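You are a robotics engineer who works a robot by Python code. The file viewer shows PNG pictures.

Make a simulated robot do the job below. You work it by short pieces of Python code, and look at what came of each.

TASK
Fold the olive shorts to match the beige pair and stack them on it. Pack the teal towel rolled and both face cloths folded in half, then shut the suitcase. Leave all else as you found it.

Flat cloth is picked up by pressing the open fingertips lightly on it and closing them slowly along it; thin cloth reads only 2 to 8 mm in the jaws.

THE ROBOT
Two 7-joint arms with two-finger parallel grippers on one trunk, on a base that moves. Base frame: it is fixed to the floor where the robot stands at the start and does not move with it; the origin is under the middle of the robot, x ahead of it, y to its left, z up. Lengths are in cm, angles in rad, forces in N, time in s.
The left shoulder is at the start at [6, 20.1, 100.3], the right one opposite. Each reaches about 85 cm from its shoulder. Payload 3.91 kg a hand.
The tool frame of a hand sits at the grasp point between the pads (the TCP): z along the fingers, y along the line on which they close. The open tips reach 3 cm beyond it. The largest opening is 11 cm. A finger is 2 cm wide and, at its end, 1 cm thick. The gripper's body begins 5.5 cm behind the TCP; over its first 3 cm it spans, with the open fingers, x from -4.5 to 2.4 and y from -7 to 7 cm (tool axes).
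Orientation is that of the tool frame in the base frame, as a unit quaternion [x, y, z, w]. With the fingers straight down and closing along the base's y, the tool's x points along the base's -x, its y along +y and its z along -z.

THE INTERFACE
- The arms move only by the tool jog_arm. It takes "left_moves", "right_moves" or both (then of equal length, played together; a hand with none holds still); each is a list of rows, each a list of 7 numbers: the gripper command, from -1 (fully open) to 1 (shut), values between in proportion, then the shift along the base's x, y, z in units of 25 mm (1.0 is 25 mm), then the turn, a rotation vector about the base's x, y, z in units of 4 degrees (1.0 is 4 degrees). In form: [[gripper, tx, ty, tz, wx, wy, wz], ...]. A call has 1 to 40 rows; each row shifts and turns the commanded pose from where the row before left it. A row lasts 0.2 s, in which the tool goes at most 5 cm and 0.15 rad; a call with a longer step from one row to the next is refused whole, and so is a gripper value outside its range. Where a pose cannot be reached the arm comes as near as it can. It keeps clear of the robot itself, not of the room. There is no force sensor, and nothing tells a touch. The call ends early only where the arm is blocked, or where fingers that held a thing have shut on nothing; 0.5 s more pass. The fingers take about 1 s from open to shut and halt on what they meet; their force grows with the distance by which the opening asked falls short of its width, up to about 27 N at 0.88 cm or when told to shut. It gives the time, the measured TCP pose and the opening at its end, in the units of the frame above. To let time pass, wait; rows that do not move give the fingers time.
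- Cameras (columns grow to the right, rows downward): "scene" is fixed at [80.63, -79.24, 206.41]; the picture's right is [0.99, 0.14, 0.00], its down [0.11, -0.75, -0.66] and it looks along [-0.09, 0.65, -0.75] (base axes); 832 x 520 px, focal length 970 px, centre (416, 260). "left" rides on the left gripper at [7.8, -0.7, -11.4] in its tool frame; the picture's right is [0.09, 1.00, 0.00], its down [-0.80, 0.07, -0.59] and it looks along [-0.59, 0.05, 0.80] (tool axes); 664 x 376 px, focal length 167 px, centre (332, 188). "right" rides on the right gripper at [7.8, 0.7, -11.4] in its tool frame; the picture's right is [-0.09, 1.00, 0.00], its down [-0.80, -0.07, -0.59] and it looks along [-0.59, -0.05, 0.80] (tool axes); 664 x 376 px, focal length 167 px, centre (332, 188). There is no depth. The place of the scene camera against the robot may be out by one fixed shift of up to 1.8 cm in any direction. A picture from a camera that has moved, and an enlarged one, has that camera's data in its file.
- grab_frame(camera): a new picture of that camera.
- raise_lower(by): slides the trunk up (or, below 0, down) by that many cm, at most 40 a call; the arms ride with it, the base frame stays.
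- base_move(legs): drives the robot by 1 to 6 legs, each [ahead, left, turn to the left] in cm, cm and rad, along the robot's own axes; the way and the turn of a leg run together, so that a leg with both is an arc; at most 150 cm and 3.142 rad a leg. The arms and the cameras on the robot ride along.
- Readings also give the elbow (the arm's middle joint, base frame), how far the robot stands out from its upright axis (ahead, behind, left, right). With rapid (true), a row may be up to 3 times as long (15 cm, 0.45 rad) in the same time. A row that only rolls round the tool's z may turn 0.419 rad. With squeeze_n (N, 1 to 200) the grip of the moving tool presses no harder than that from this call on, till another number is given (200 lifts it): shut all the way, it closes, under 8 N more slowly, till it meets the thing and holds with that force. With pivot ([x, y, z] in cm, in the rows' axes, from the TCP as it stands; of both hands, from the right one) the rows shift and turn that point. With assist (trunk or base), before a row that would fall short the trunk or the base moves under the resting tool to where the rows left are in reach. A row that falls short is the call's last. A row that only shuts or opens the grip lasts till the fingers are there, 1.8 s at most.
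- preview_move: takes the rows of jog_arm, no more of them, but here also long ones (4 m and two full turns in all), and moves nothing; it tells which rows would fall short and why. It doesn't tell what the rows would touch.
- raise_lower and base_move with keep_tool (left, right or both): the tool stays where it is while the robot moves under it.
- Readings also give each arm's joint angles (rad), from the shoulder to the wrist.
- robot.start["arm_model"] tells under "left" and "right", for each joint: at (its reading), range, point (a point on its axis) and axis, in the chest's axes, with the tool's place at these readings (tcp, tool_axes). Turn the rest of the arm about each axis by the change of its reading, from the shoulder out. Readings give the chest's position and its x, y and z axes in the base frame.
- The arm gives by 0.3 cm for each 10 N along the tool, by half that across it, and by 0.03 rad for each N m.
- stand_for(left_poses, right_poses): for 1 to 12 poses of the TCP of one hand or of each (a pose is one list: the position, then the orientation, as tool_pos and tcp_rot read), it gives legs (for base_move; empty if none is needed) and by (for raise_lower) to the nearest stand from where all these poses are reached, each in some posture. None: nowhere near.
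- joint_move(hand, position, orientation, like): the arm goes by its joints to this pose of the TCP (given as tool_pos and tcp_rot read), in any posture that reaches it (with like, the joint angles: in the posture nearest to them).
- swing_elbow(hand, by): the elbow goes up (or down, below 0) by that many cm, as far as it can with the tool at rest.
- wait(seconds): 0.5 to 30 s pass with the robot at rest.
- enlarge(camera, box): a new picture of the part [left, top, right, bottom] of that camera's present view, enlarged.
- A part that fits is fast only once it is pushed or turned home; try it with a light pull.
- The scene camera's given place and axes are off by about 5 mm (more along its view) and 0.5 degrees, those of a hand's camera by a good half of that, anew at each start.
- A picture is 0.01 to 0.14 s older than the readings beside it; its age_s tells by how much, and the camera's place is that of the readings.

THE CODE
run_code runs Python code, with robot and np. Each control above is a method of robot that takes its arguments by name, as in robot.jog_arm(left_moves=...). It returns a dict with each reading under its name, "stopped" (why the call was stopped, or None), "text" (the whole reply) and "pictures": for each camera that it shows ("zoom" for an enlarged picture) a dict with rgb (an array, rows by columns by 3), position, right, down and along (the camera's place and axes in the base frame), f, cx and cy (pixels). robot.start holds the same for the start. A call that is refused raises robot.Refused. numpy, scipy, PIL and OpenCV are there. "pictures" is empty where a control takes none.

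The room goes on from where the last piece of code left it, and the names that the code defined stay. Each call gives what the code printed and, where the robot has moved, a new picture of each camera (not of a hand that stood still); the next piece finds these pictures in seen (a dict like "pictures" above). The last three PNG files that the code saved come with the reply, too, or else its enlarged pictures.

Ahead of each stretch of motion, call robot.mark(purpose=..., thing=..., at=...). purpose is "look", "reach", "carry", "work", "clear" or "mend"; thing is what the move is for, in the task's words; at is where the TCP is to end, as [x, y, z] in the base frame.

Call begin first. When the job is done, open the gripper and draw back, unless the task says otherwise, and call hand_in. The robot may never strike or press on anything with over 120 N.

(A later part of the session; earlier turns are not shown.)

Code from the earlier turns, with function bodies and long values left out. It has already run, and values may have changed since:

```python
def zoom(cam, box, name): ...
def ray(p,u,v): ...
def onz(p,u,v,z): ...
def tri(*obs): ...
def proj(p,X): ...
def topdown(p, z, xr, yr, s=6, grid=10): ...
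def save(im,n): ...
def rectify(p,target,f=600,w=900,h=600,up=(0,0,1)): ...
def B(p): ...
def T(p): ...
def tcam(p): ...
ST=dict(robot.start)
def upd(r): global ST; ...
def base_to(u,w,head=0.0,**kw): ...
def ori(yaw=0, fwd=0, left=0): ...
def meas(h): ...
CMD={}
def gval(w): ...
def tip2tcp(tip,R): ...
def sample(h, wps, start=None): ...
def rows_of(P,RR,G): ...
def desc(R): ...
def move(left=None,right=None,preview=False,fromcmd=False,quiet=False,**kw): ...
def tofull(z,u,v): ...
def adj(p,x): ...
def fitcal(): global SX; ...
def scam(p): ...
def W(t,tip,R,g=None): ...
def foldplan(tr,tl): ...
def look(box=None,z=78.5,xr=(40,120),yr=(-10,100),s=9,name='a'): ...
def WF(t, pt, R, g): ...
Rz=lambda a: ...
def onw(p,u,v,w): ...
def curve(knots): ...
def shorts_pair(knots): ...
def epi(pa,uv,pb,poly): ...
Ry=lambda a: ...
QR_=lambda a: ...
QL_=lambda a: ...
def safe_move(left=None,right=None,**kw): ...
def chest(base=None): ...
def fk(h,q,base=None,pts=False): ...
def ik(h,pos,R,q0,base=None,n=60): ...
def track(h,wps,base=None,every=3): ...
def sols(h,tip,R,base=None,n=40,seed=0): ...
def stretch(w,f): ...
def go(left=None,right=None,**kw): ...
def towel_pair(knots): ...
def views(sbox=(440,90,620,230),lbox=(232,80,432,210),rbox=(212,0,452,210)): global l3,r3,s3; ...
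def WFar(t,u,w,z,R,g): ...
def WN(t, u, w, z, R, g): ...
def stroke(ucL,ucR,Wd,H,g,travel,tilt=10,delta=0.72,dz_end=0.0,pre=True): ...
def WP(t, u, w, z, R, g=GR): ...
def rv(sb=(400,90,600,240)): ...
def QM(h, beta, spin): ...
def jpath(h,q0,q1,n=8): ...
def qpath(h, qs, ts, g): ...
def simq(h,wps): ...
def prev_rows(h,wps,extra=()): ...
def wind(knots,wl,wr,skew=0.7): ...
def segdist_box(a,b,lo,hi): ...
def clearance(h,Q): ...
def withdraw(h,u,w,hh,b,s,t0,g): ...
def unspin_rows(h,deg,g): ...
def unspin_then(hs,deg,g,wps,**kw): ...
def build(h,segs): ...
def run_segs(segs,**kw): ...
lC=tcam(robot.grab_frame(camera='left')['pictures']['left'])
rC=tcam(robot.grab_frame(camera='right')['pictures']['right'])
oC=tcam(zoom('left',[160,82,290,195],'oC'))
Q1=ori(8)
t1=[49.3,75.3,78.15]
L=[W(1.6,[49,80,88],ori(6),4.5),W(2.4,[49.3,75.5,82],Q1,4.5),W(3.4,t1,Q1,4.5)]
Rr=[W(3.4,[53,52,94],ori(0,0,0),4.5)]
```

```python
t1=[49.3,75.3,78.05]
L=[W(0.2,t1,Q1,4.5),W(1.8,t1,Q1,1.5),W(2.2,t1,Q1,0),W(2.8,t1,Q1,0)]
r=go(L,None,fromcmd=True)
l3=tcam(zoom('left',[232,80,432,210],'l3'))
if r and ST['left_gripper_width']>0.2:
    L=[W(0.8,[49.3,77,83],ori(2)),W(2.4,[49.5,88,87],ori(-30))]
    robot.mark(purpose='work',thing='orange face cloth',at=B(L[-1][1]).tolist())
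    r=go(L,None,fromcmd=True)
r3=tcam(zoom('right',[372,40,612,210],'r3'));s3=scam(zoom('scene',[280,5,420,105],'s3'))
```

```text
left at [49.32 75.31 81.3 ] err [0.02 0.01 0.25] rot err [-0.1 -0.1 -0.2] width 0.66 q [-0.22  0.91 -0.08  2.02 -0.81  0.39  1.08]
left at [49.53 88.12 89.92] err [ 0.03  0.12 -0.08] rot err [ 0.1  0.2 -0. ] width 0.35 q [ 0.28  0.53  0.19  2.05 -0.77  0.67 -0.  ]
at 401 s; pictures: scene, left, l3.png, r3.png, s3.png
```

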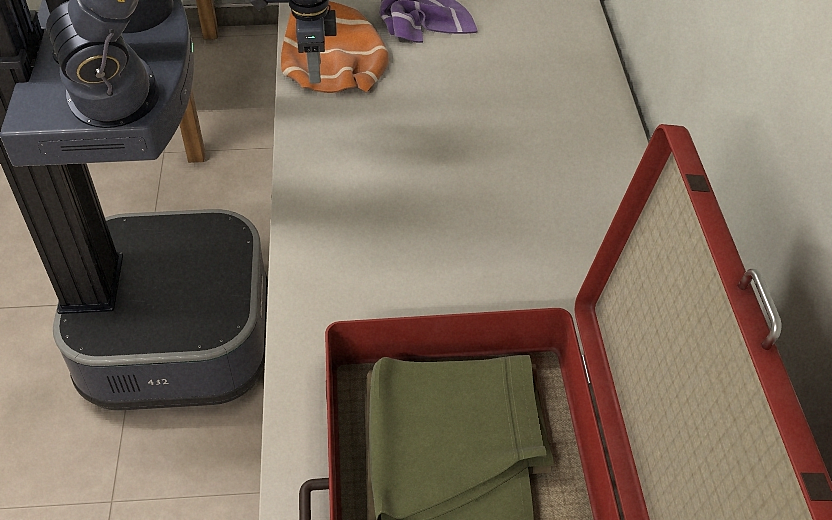

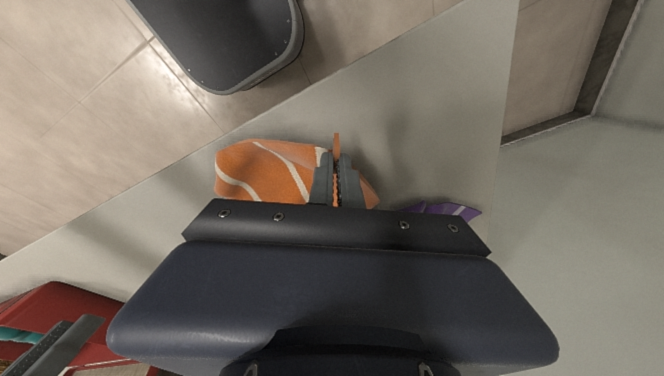

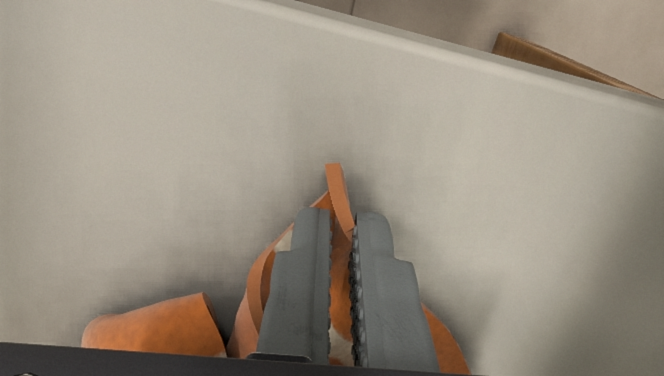

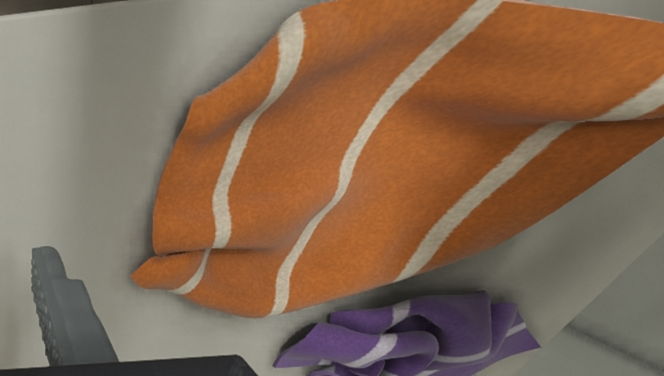

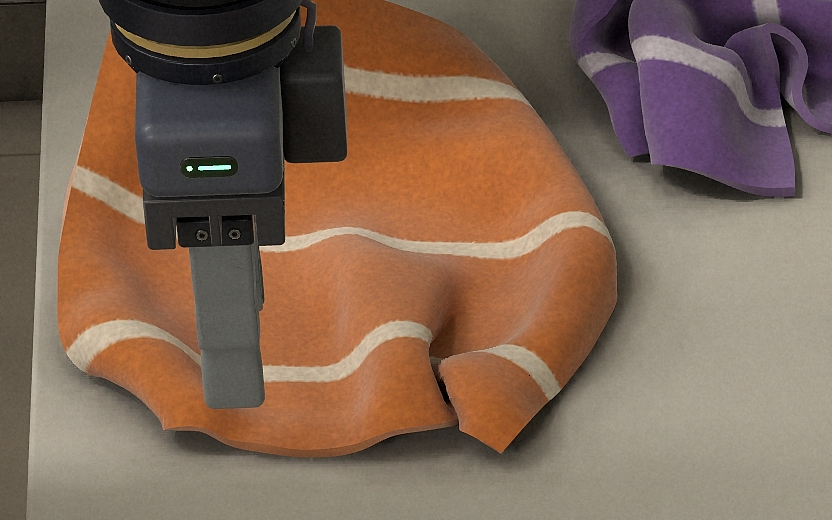

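```python
l3=tcam(zoom('left',[200,110,390,217],'l3'));r4=tcam(zoom('right',[392,20,552,140],'r4'))
print(tri((s3,164,428),(r3,192,98)))
print(tri((s3,75,358),(r3,292,14)))
print('O3',tri((s3,502,452),(r3,131,277)))
save(topdown(r4,79,(42,66),(60,82),25,2),'td')
```

```text
(array([48.87, 67.12, 78.77]), [0.15, 0.15])
(array([45.05, 72.33, 78.38]), [0.28, 0.28])
O3 (array([62.44, 65.13, 78.63]), [0.05, 0.05])
at 401 s; pictures: l3.png, r4.png, td.png
```

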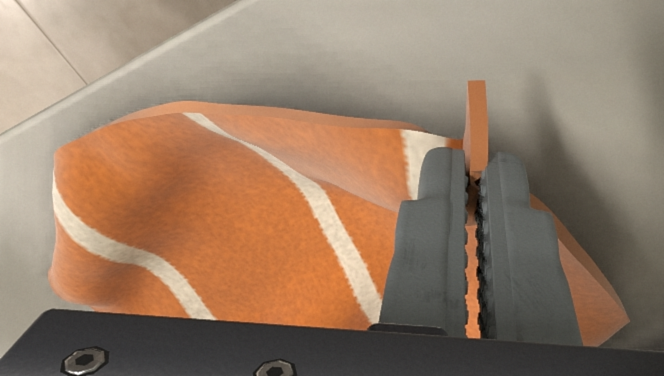

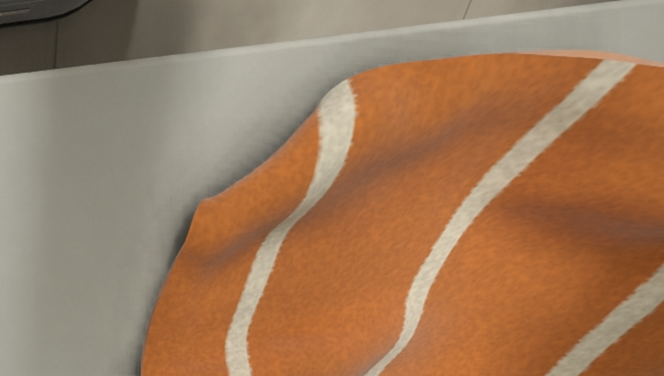

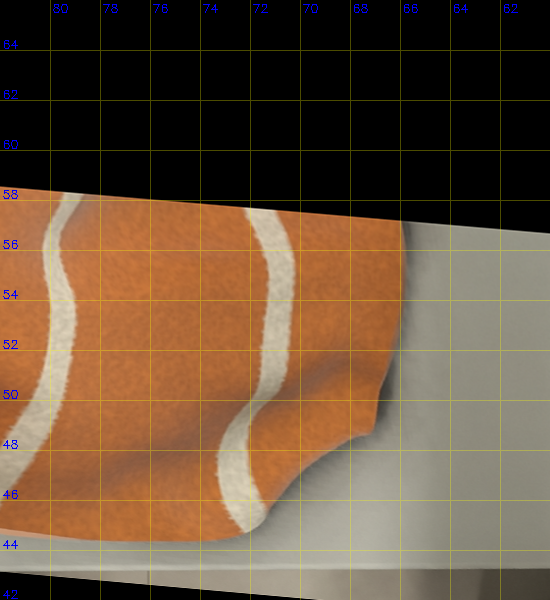

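```python
s4=scam(zoom('scene',[275,58,345,102],'s4'));r5=tcam(zoom('right',[420,35,490,100],'r5'));l4=tcam(zoom('left',[200,130,270,205],'l4'))
```

```text
at 401 s; pictures: s4.png, r5.png, l4.png
```

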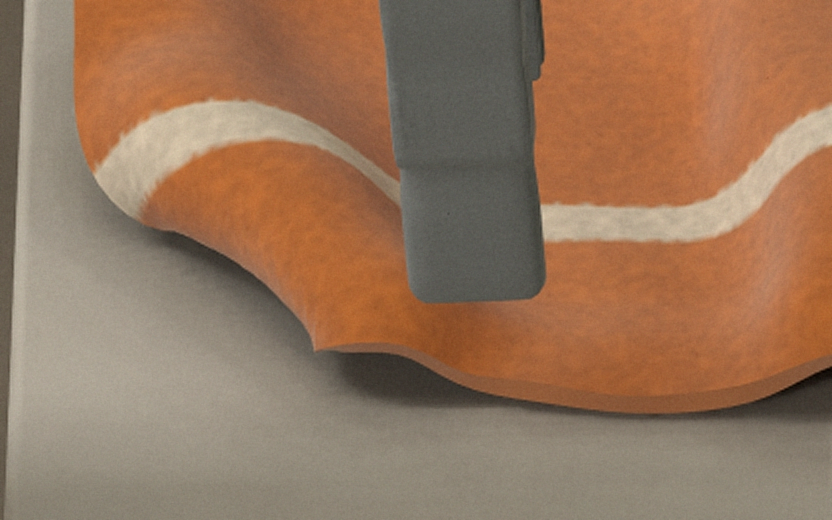

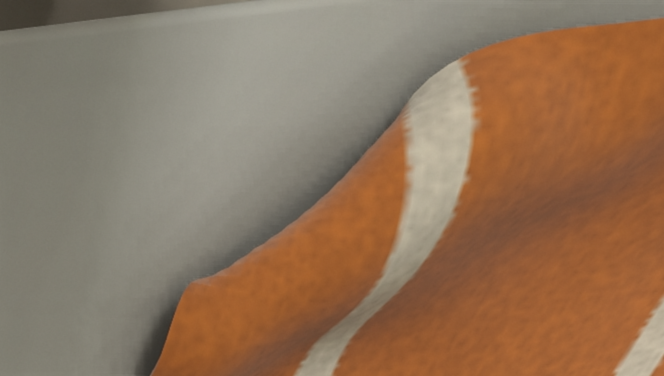

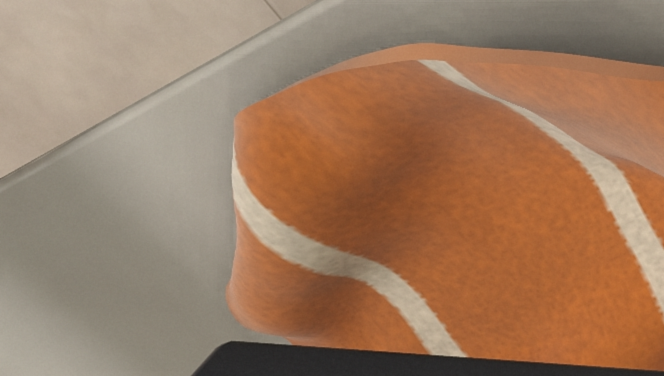

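```python
print(ST['time_s'],meas('left')[0],meas('right')[0],ST['left_gripper_width'],ST['right_gripper_width'])
Q2=ori(90);t2=[48.3,70.3,78.15]
Rr=[W(1.6,[50,62,88],ori(55),5.2),W(2.6,[48.3,70,82.5],Q2,5.2),W(3.6,t2,Q2,5.2)]
track('right',Rr,every=6)
robot.mark(purpose='reach',thing='orange face cloth',at=B(Rr[-1][1]).tolist())
r=go(None,Rr,fromcmd=True)
r3=tcam(zoom('right',[232,80,432,210],'r3'));l3=tcam(zoom('left',[180,110,390,217],'l3'));s3=scam(zoom('scene',[270,5,420,105],'s3'))
```

```text
401.2 [49.53 88.12 89.92] [52.97 52.13 97.03] 0.35 4.51
right 6 [-0.36  0.72  0.1   1.89 -0.56  0.77  0.22] 0.0 [ 37.  42. 136.]
right 12 [-0.44  1.03  0.25  1.76 -0.78  0.75 -0.24] 0.0 [ 43.  49. 130.]
right 18 [-0.46  1.17  0.2   1.71 -0.85  0.66 -0.22] 0.0 [ 44.  52. 126.]
time x 1.13
right at [48.25 70.48 81.35] err [-0.05  0.18  0.2 ] rot err [ 0.3 -0.  -0.1] width 5.12 q [-0.48  1.16  0.19  1.72 -0.84  0.64 -0.22]
at 406 s; pictures: scene, right, r3.png, l3.png, s3.png
```

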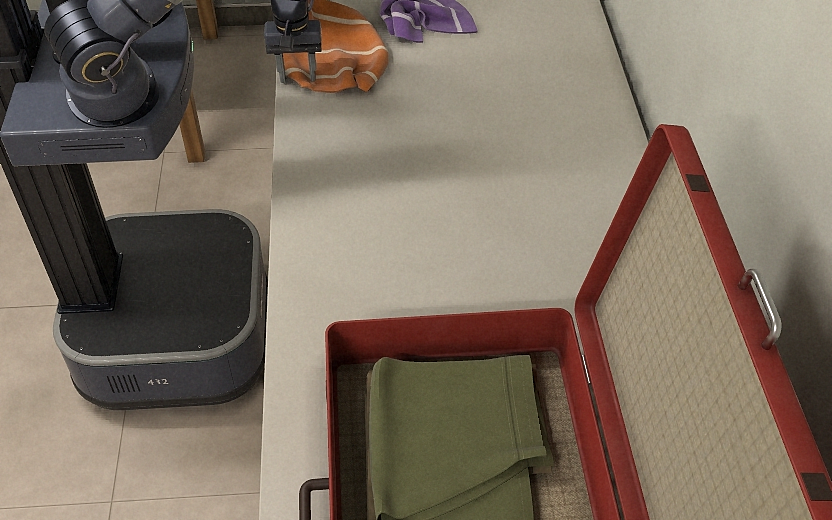

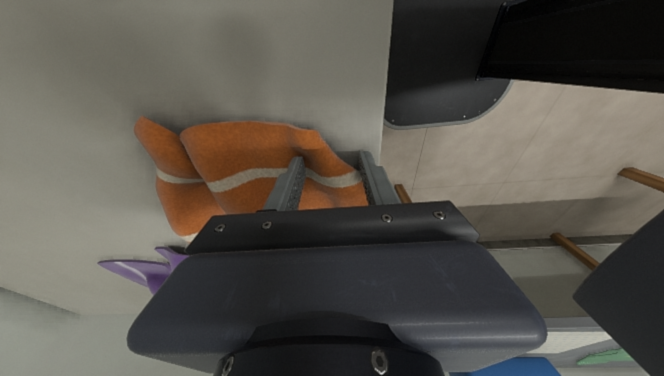

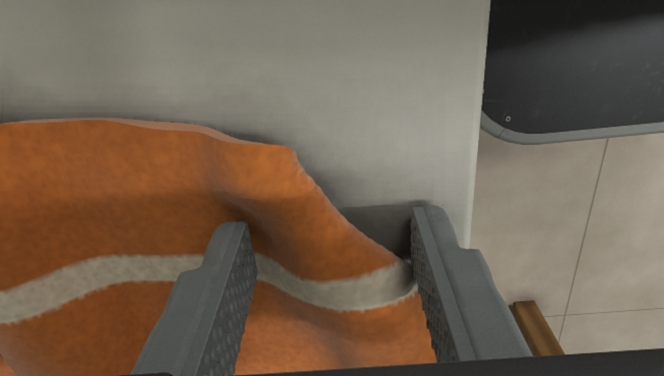

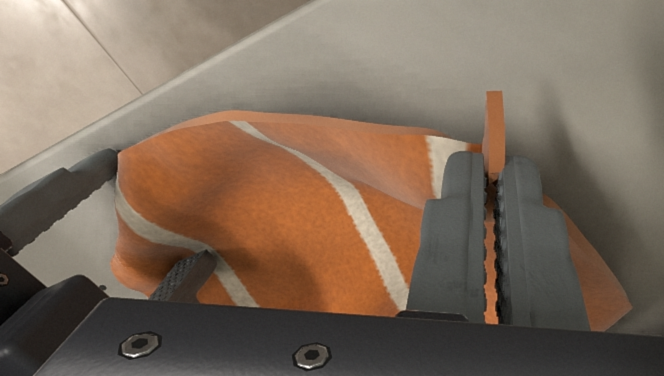

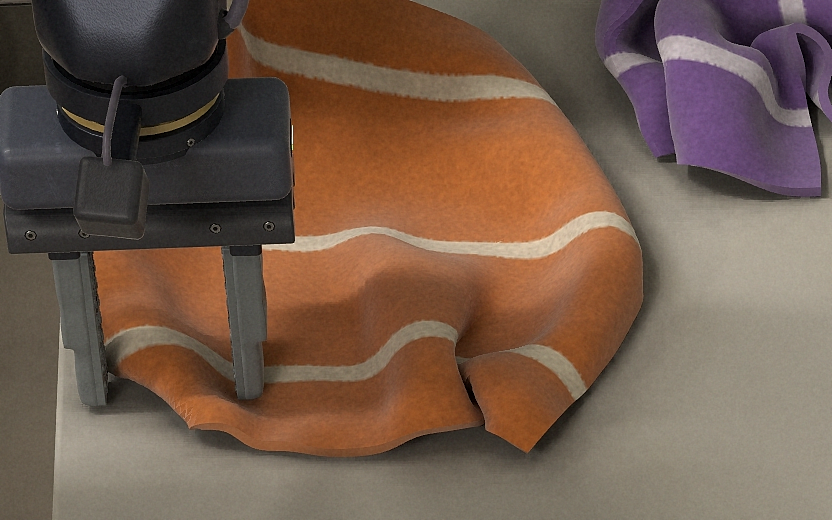

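```python
t2=[48.3,70.35,78.1]
Rr=[W(0.2,t2,Q2,5.2),W(1.8,t2,Q2,1.7),W(2.2,t2,Q2,0),W(2.8,t2,Q2,0)]
r=go(None,Rr,fromcmd=True)
r4=tcam(zoom('right',[232,80,432,210],'r4'))
if r and ST['right_gripper_width']>0.2:
    L=[W(1.2,[51,87,92],ori(-36)),W(2.6,[60,81,103],ori(-45,4)),W(4.0,[76,72,106],ori(-45,12))]
    Rr=[W(1.2,[50,68,88],ori(90)),W(2.6,[60,61,103],ori(90,4)),W(4.0,[76,52,106],ori(90,12))]
    for h,w in(('left',L),('right',Rr)): track(h,w,every=10)
    robot.mark(purpose='work',thing='orange face cloth',at=B(L[-1][1]).tolist())
    r=go(L,Rr,fromcmd=True)
r3=tcam(zoom('right',[182,60,482,230],'r3'));l3=tcam(zoom('left',[132,40,472,230],'l3'));s3=scam(zoom('scene',[370,0,590,137],'s3'))
```

```text
right at [48.36 70.59 81.35] err [0.06 0.24 0.25] rot err [-0.1 -0.2 -0.2] width 0.91 q [-0.47  1.17  0.2   1.71 -0.86  0.66 -0.2 ]
left 10 [ 0.19  0.43  0.37  1.81 -0.6   1.03 -0.24] 0.0 [ 30.  96. 137.]
left 20 [-0.16  0.95  0.38  0.83 -0.72  1.37 -0.31] 0.0 [ 43.  86. 129.]
right 10 [-0.29  0.75  0.4   1.62 -0.65  1.1  -0.57] 0.0 [ 38.  41. 135.]
right 20 [-0.11  0.91  0.37  0.88 -0.7   1.35 -1.12] 0.0 [ 43.  39. 130.]
left at [ 75.38  72.05 108.88] err [ 0.    0.05 -0.05] rot err [-0.2  0.1 -0.3] width 0.35 q [-0.16  0.94  0.37  0.85 -0.7   1.37 -0.32]
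right at [ 75.4   52.06 108.94] err [0.03 0.06 0.01] rot err [-0.1  0.1 -0.2] width 0.83 q [-0.13  0.9   0.34  0.88 -0.68  1.35 -1.12]
at 416 s; pictures: scene, right, left, r3.png, l3.png, s3.png
```

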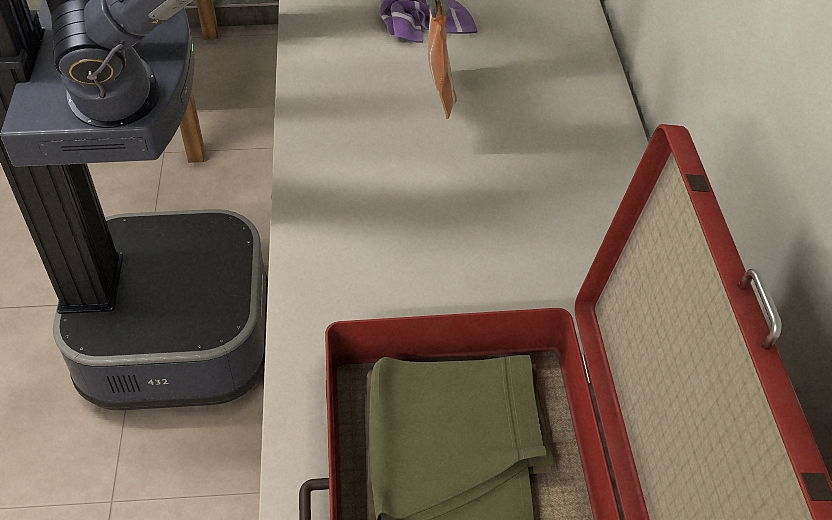

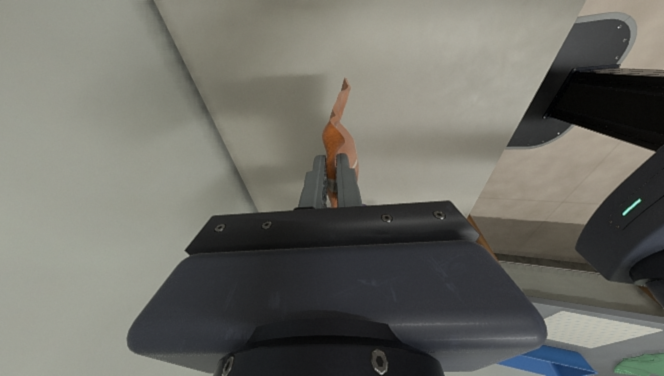

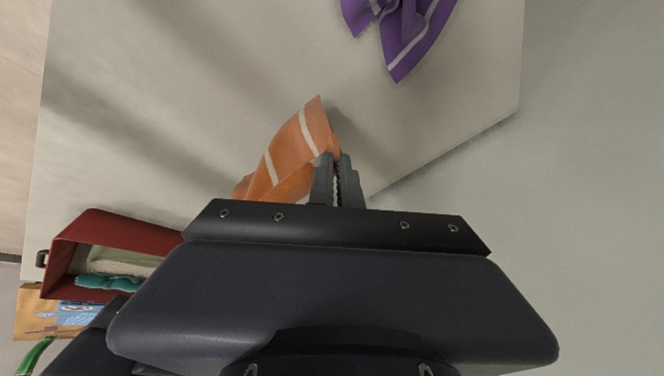

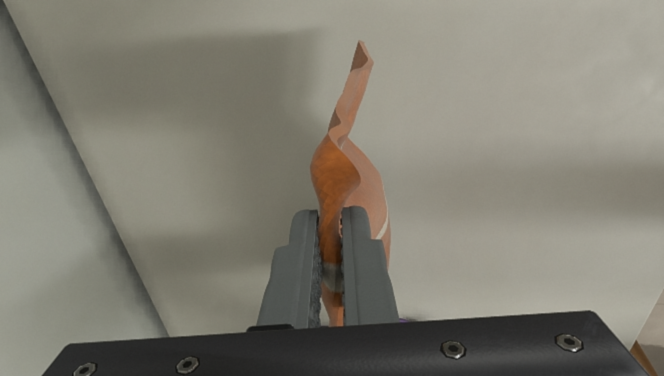

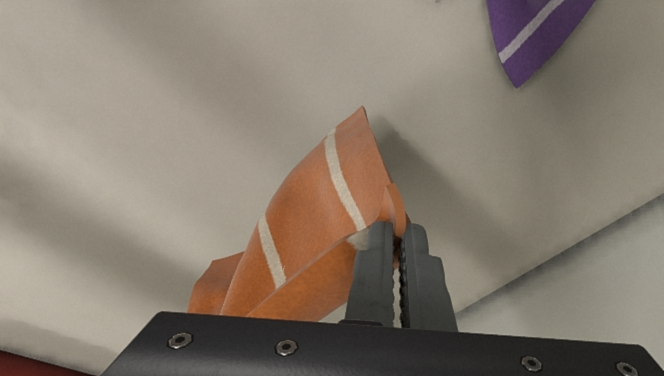

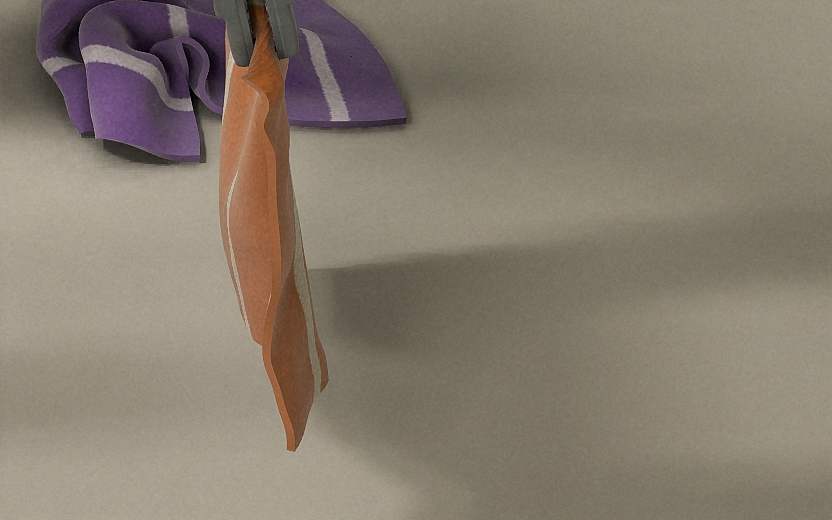

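```python
print(tri((s3,292,450),(r3,362,42)))
print(onw(l3,364,107,75).round(1),onz(l3,364,107,79).round(1),onz(l3,364,107,81).round(1))
pD=tcam(zoom('left',[320,0,480,95],'pD'))
sP=scam(zoom('scene',[370,0,490,60],'sP'))
```

```text
(array([77.2 , 46.38, 86.45]), [0.04, 0.04])
[ 71.2  75.  103. ] [77.4 71.6 79. ] [76.9 71.9 81. ]
at 416 s; pictures: pD.png, sP.png
```

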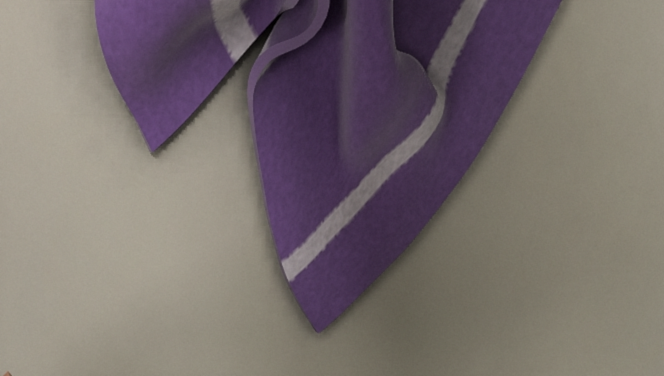

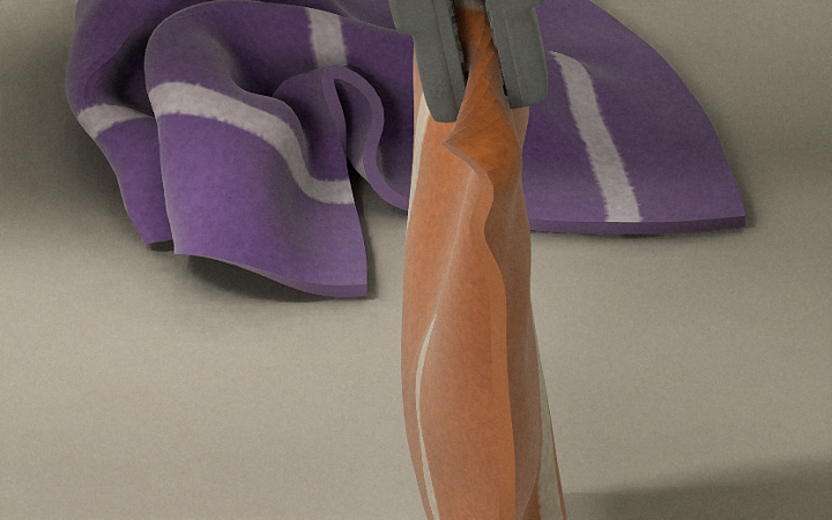

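```python
L=[W(0.8,[76.5,72,102],ori(-45,12)),W(1.5,[71,72,98.5],ori(-45,12)),W(2.3,[63.5,72,92],ori(-45,12)),W(3.1,[56,72,84],ori(-45,10)),W(4.0,[52,72,78.9],ori(-45,4))]
Rr=[W(0.8,[76.8,52.3,98],ori(90,12)),W(1.5,[72,52.3,94.5],ori(90,12)),W(2.3,[66,52.3,89],ori(90,12)),W(3.1,[59.5,52.3,82.7],ori(90,10)),W(4.0,[56,52.3,78.8],ori(90,4))]
robot.mark(purpose='work',thing='orange face cloth',at=B(L[-1][1]).tolist())
r=go(L,Rr,fromcmd=True)
r3=tcam(zoom('right',[132,40,532,230],'r3'));l3=tcam(zoom('left',[132,40,532,230],'l3'));s3=scam(zoom('scene',[280,20,500,157],'s3'))
```

```text
left at [51.77 72.04 81.85] err [-0.02  0.04 -0.04] rot err [-0.3  0.  -0.1] width 0.34 q [-0.14  0.95  0.12  1.95 -1.11  0.51  0.45]
right at [55.78 52.43 81.83] err [-0.01  0.13  0.04] rot err [ 0.1 -0.  -0.2] width 0.83 q [-0.08  0.96  0.1   1.83 -0.97  0.55 -0.54]
at 421 s; pictures: scene, right, left, r3.png, l3.png, s3.png
```

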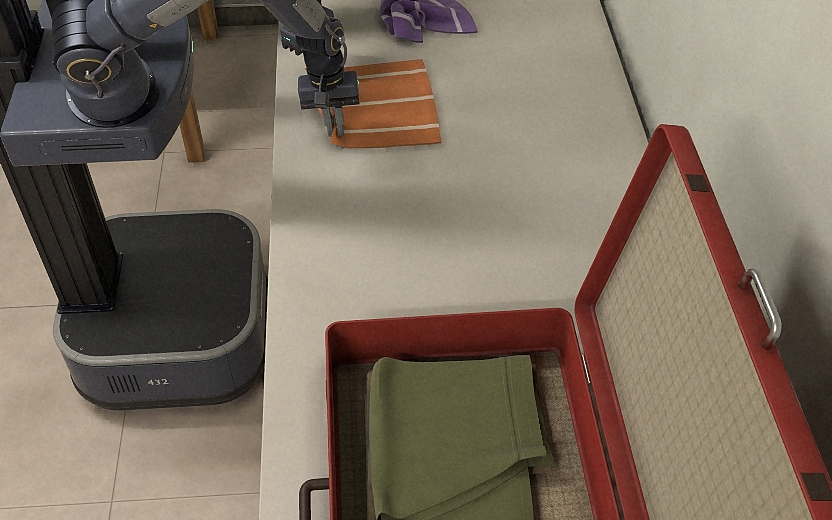

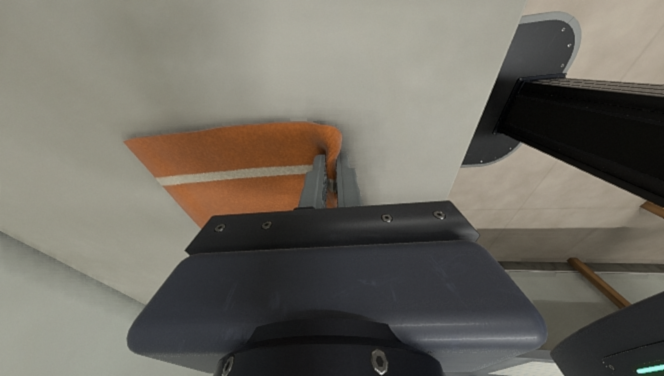

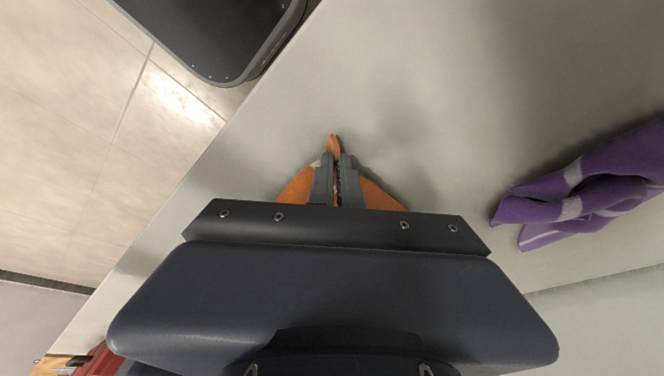

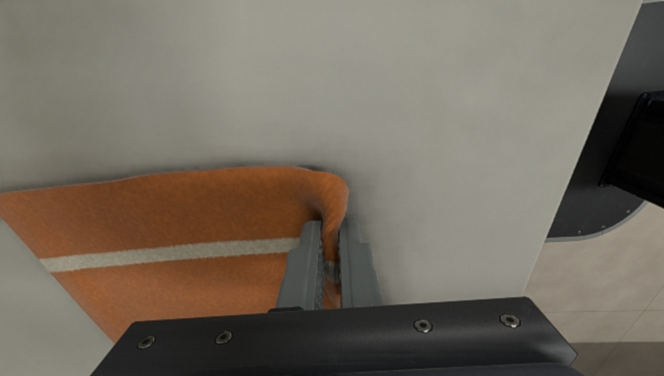

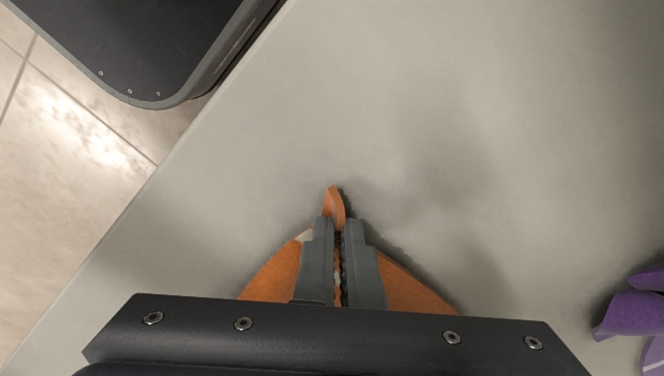

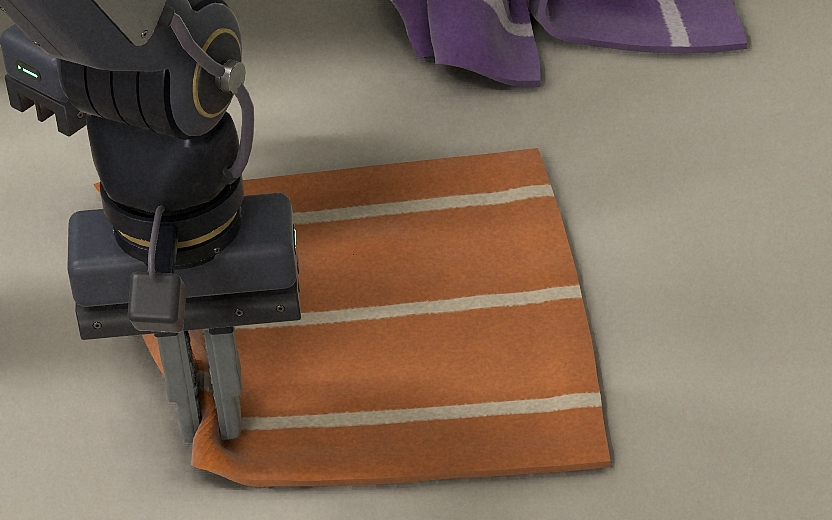

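```python
for px in [(538,149),(611,464),(579,291),(245,322),(95,186),(250,484)]: print(px,onz(s3,*px,78.45).round(1))
rf=tcam(seen['right']);print(onz(rf,124,141,78.45).round(1))
for yl,yr in((0,0),(-10,-10)):
  for base,pl,pr in(((10,63,109.4,0),[71.5,61,78.2],[55.5,61,78.2]),((24,-38,109.4,0),[81.5,-45,80],[65.5,-45,80]),((24,-38,109.4,0),[81.5,-45,104],[65.5,-45,104]),((24,-30,109.4,0),[81.5,-52,92],[65.5,-52,92])):
    for h,p,y in(('left',pl,yl),('right',pr,yr)):
        q,e,el=ik(h,tip2tcp(p,ori(y)),ori(y),[0,0.8,0,1.4,-0.4,0.9,0],base,100)
        print(base[:2],h,p,q.round(2),round(e,3),el.round(0))
  break
```

```text
(538, 149) [74.7 75.7 78.5]
(611, 464) [76.6 48.8 78.4]
(579, 291) [76.  63.  78.4]
(245, 322) [57.8 61.4 78.5]
(95, 186) [49.7 73.7 78.4]
(250, 484) [57.8 48.4 78.4]
[76.5 48.8 78.4]
(10, 63) left [71.5, 61, 78.2] [-0.33  1.46 -0.04  0.76 -0.33  1.07  0.51] 0.0 [ 48.  74. 117.]
(10, 63) right [55.5, 61, 78.2] [-0.44  1.11 -0.13  1.64 -0.4   0.56  0.73] 0.0 [ 43.  50. 128.]
(24, -38) left [81.5, -45, 80] [-0.44  1.4  -0.04  0.89 -0.32  1.02  0.63] 0.0 [ 60. -29. 120.]
(24, -38) right [65.5, -45, 80] [-0.42  0.96 -0.17  1.88 -0.44  0.46  0.72] 0.0 [ 55. -54. 131.]
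(24, -38) left [81.5, -45, 104] [-0.55  1.11 -0.    0.7  -0.3   1.52  0.59] 0.0 [ 56. -28. 129.]
(24, -38) right [65.5, -45, 104] [-0.49  0.45 -0.01  1.74 -0.34  1.14  0.65] 0.0 [ 43. -62. 140.]
(24, -30) left [81.5, -52, 92] [-0.68  1.87 -0.    0.03 -0.28  1.88  0.62] 0.637 [ 55. -32. 107.]
(24, -30) right [65.5, -52, 92] [-0.11  0.48 -0.12  1.96 -0.44  0.75  0.33] 0.0 [ 45. -59. 138.]
at 421 s; pictures: none, as the robot has not moved
```

```python
L=[W(0.2,[52,72,78.9],ori(-45,4),0),W(1.0,[52,72,78.9],ori(-45,4),4.0),W(1.4,[52,72,79.2],ori(-45,4),4.5),W(2.4,[54,73,86],ori(-38,2),4.5),W(4.2,[71,64,88],ori(5),4.5)]
Rr=[W(0.8,[56.2,52.3,81.5],ori(90,4),0),W(1.4,[56.2,52.3,81.7],ori(90,4),4.5),W(1.8,[56.2,52.3,82],ori(90,4),5),W(2.6,[55.5,51.5,87],ori(72,2),4.5),W(4.2,[53.5,55,88],ori(5),4.5)]
robot.mark(purpose='reach',thing='orange face cloth',at=B(L[-1][1]).tolist())
r=go(L,Rr,fromcmd=True)
r3=tcam(zoom('right',[232,40,532,210],'r3'));l3=tcam(zoom('left',[132,0,532,226],'l3'));s3=scam(zoom('scene',[280,20,500,157],'s3'))
```

```text
time x 1.38
left at [71.01 64.1  90.88] err [ 0.01  0.1  -0.12] rot err [-0.1 -0.1  0.1] width 4.59 q [-0.24  1.21  0.21  0.94 -0.57  1.18  0.68]
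right at [53.5  55.1  91.06] err [-0.    0.1   0.06] rot err [-0.1  0.  -0.1] width 4.46 q [-0.36  0.74 -0.05  1.86 -0.47  0.71  0.62]
at 432 s; pictures: scene, right, left, r3.png, l3.png, s3.png
```

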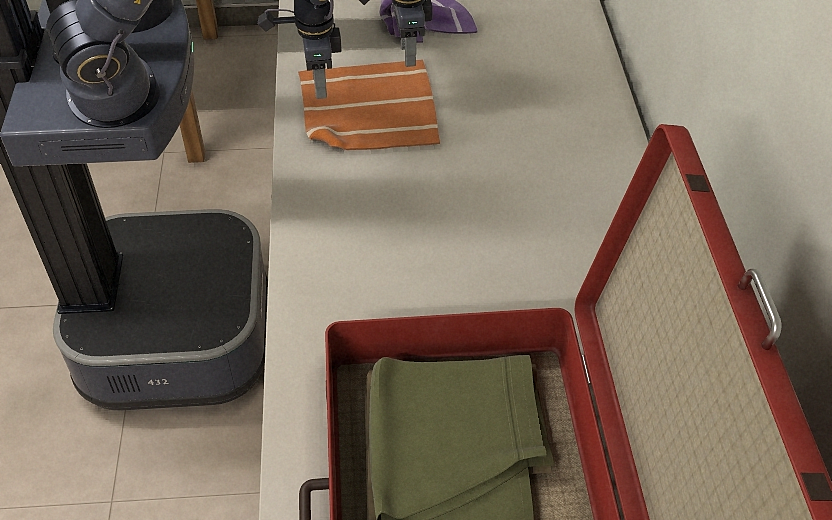

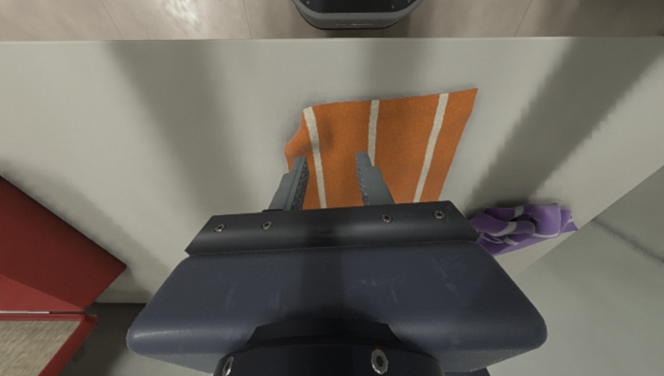

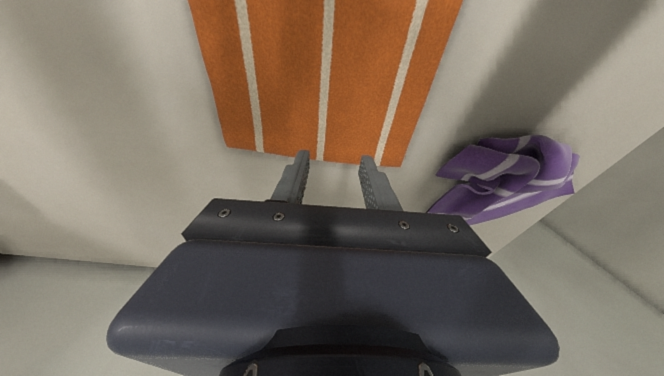

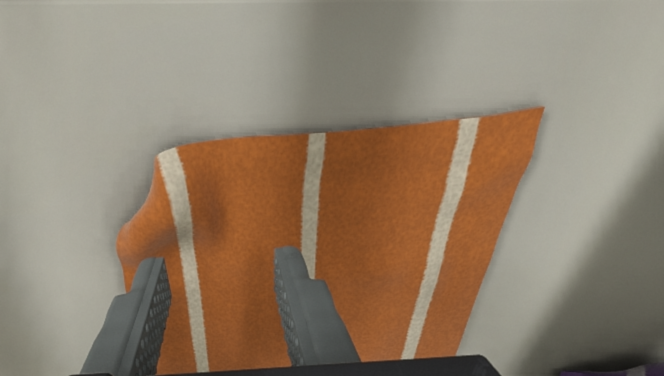

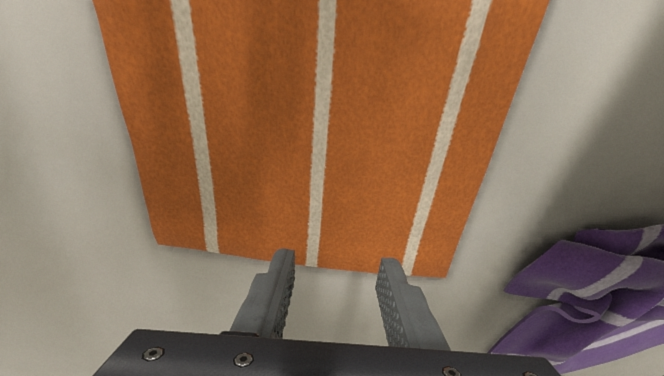

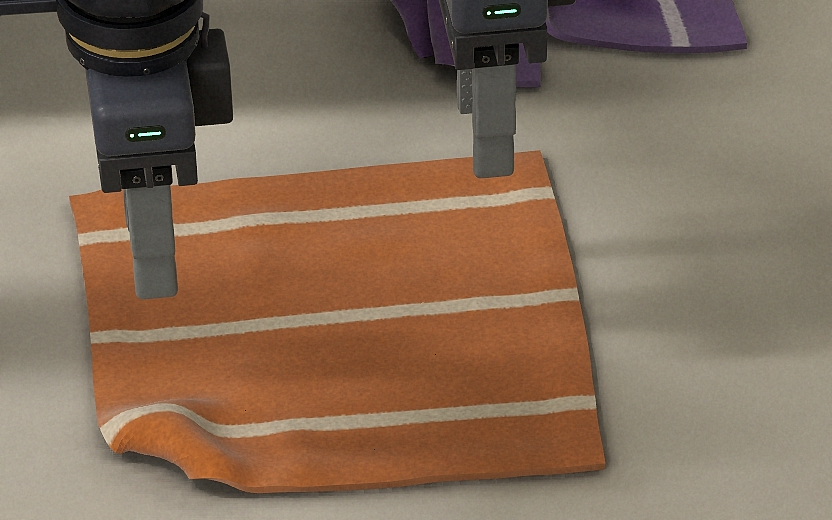

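```python
z=78.45
print('scene mid',onz(s3,91,338,z).round(2),onz(s3,577,295,z).round(2),'corners',onz(s3,69,197,z).round(2),onz(s3,541,152,z).round(2),onz(s3,605,464,z).round(2))
print('left mid',onz(l3,312,265,z).round(2),onz(l3,327,2,z).round(2),'corners',onz(l3,158,243,z).round(2),onz(l3,446,277,z).round(2),'sides',onz(l3,94,2,z).round(2),onz(l3,549,2,z).round(2))
print('right mid',onz(r3,318,134,z).round(2),onz(r3,309,250,z).round(2),'corner',onz(r3,545,107,z).round(2),'stripes',onz(r3,469,119,z).round(2),onz(r3,167,152,z).round(2))
pE=tcam(zoom('left',[415,120,595,235],'pE'))
```

```text
scene mid [49.56 60.55 78.45] [75.91 62.62 78.45] corners [48.23 72.83 78.45] [74.87 75.39 78.45] [76.28 48.83 78.45]
left mid [75.42 63.01 78.45] [58.47 61.6  78.45] corners [75.71 49.05 78.45] [74.39 76.03 78.45] sides [60.86 48.22 78.45] [56.19 74.32 78.45]
right mid [49.3  60.73 78.45] [56.56 61.23 78.45] corner [47.94 73.23 78.45] stripes [48.53 69.21 78.45] [50.26 51.85 78.45]
at 432 s; pictures: pE.png
```

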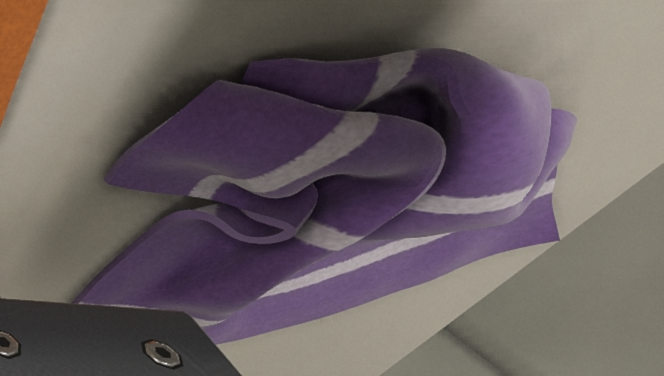

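```python
Q5=ori(5);tl=[70.5,61.85,78.12];tr=[54.0,60.35,78.12]
L=[W(1.2,[70.5,61.9,81.5],Q5,4.6),W(2.0,tl,Q5,4.6)]
Rr=[W(1.2,[54,60.2,81.5],Q5,4.6),W(2.0,tr,Q5,4.6)]
robot.mark(purpose='reach',thing='orange face cloth',at=B(L[-1][1]).tolist())
r=go(L,Rr,fromcmd=True)
l3=tcam(zoom('left',[232,60,432,210],'l3'));r3=tcam(zoom('right',[232,60,432,210],'r3'))
```

```text
left at [70.56 61.92 81.33] err [0.06 0.07 0.21] rot err [-0.1 -0.1  0.1] width 4.59 q [-0.24  1.4   0.17  0.89 -0.59  1.04  0.71]
right at [53.97 60.5  81.37] err [-0.03  0.15  0.25] rot err [-0.  -0.1  0.1] width 4.46 q [-0.43  1.06 -0.1   1.74 -0.49  0.52  0.74]
at 435 s; pictures: scene, right, left, l3.png, r3.png
```

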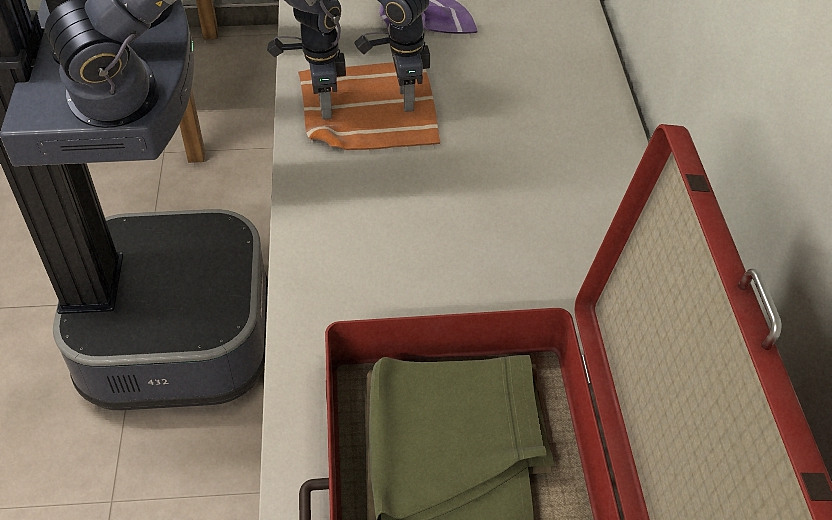

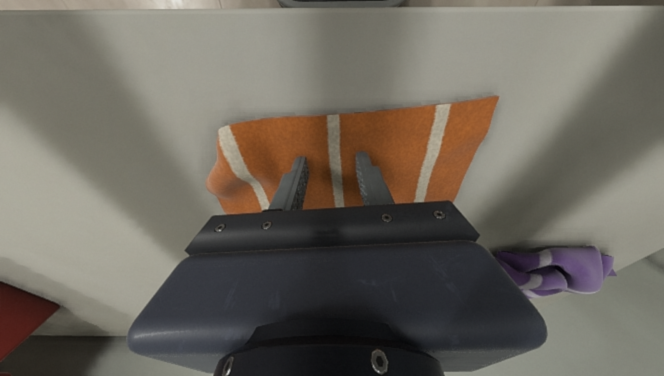

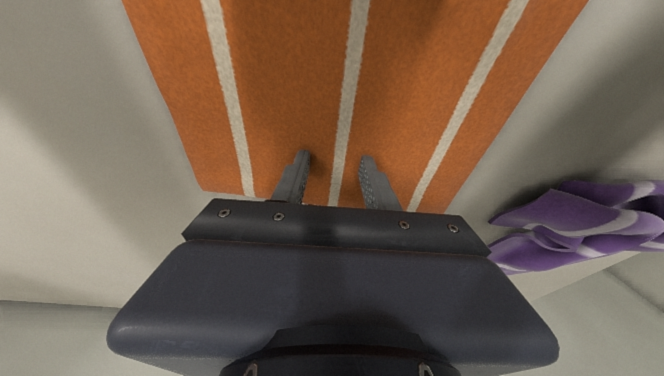

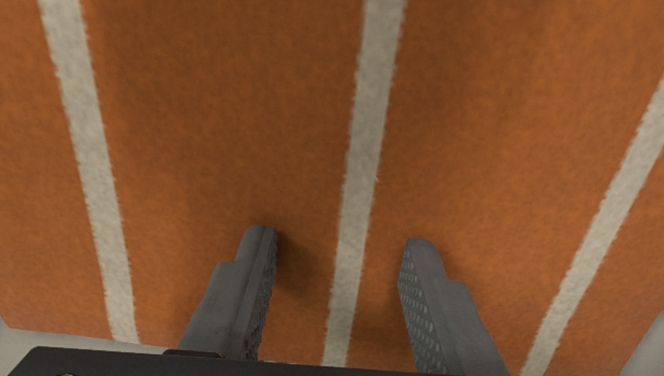

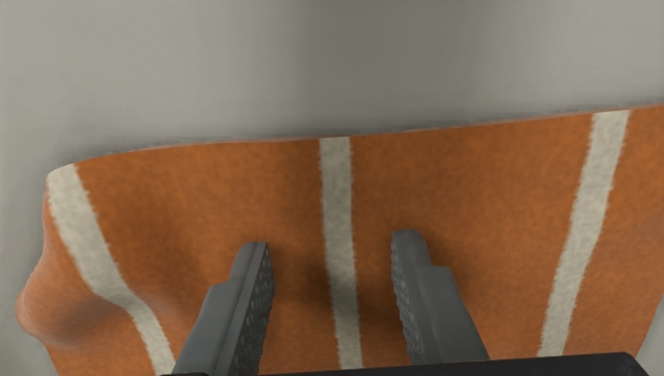

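```python
tl=[70.5,61.85,78.08];tr=[54.0,60.3,78.1]
L=[W(0.2,tl,Q5,4.6),W(1.8,tl,Q5,1.5),W(2.2,tl,Q5,0),W(2.8,tl,Q5,0)]
Rr=[W(0.2,tr,Q5,4.6),W(1.8,tr,Q5,1.5),W(2.2,tr,Q5,0),W(2.8,tr,Q5,0)]
robot.mark(purpose='work',thing='orange face cloth',at=B(tip2tcp([70,57,104],ori(0))).tolist())
r=go(L,Rr,fromcmd=True)
l4=tcam(zoom('left',[232,60,432,210],'l4'))
if r and ST['left_gripper_width']>0.3 and ST['right_gripper_width']>0.3:
    L=[W(1.6,[70.5,61.8,88],Q5),W(3.2,[69,57,103],ori(0))]
    Rr=[W(1.6,[54.0,60.3,88],Q5),W(3.2,[52.45,57,103],ori(0))]
    r=go(L,Rr,fromcmd=True)
l3=tcam(zoom('left',[182,0,482,210],'l3'));r3=tcam(zoom('right',[232,40,432,210],'r3'));s3=scam(zoom('scene',[270,0,470,125],'s3'))
```

```text
left at [70.59 61.94 81.31] err [0.09 0.09 0.23] rot err [-0.4 -0.3  0.2] width 0.69 q [-0.24  1.4   0.17  0.89 -0.59  1.03  0.72]
right at [54.01 60.41 81.35] err [0.01 0.11 0.25] rot err [-0.1 -0.2 -0.2] width 0.46 q [-0.43  1.06 -0.1   1.74 -0.49  0.52  0.75]
left at [ 68.99  57.2  105.96] err [-0.01  0.2  -0.04] rot err [0.  0.  0.2] width 0.42 q [-0.45  1.13  0.25  0.69 -0.52  1.54  0.64]
right at [ 52.47  57.1  106.08] err [0.02 0.1  0.08] rot err [ 0.1 -0.  -0. ] width 0.46 q [-0.48  0.48  0.02  1.72 -0.35  1.13  0.68]
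at 450 s; pictures: scene, right, left, l3.png, r3.png, s3.png
```

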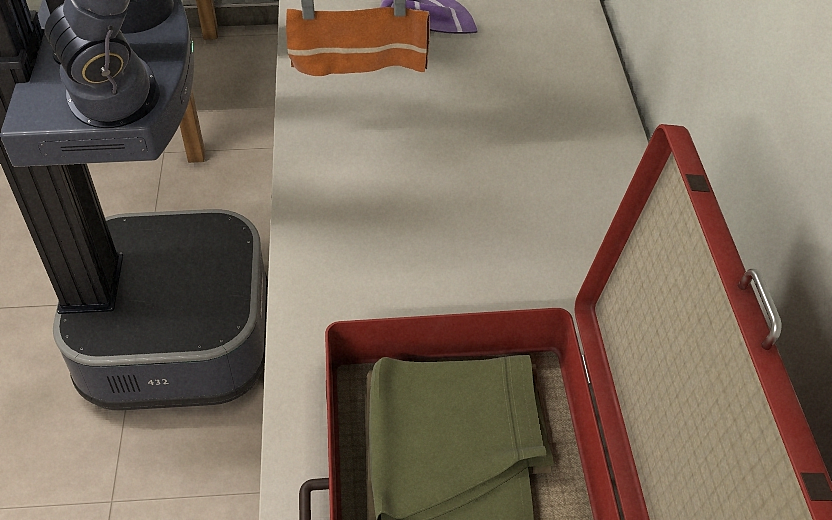

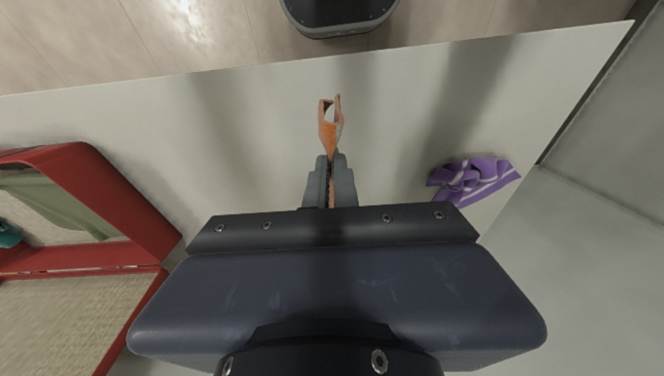

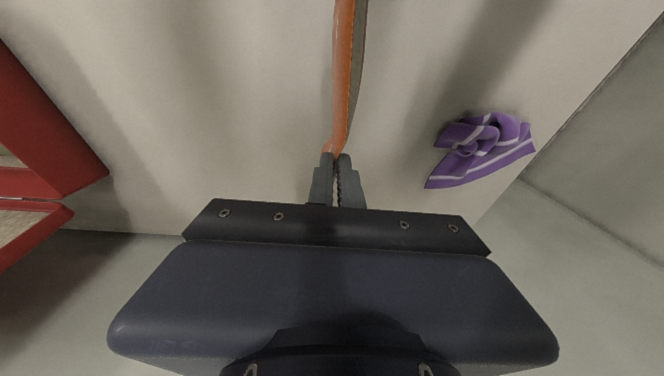

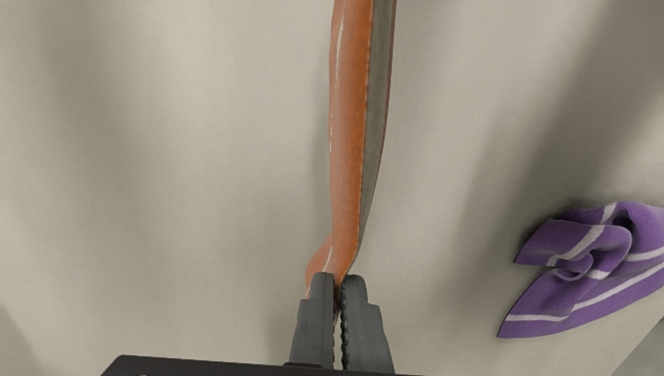

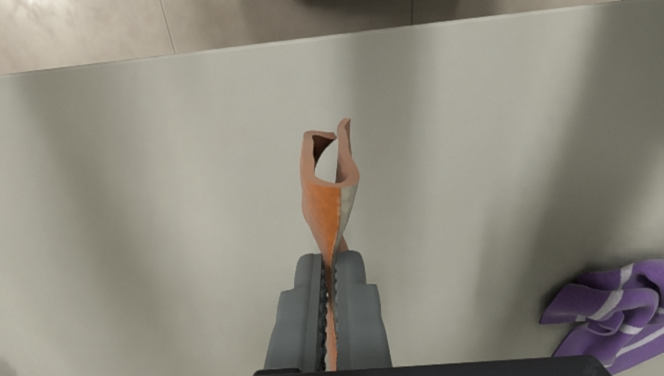

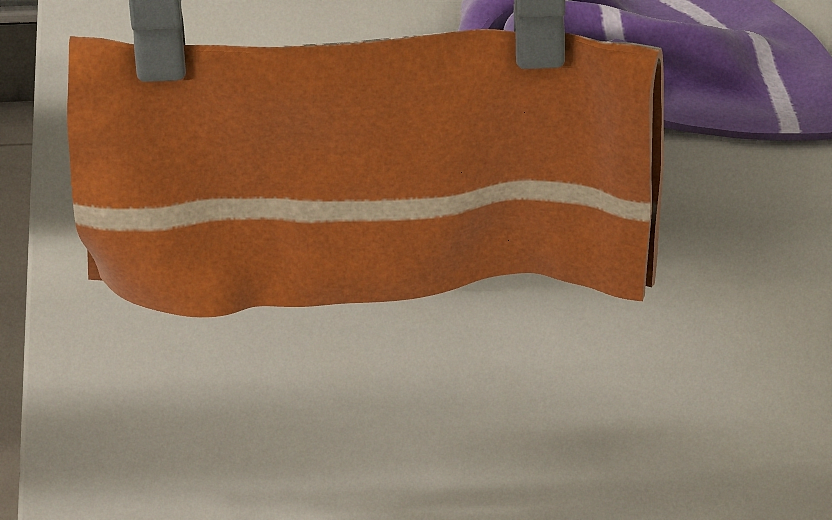

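```python
pF=tcam(zoom('left',[415,100,545,200],'pF'))
robot.mark(purpose='carry',thing='orange face cloth',at=B([81.6,-49,106]).tolist())
r=base_to(22.6,-43)
for h in('left','right'): CMD[h]=meas(h);print(CMD[h][0])
lG=tcam(robot.grab_frame(camera='left')['pictures']['left']);rG=tcam(robot.grab_frame(camera='right')['pictures']['right'])
r3=tcam(zoom('right',[232,30,432,210],'r3'));l3=tcam(zoom('left',[182,0,482,210],'l3'))
```

```text
base [ 22.01 -41.87] -0.011 stopped None
[ 81.05 -48.72 105.89]
[ 64.49 -48.56 106.02]
at 458 s; pictures: scene, right, left, pF.png, r3.png, l3.png
```

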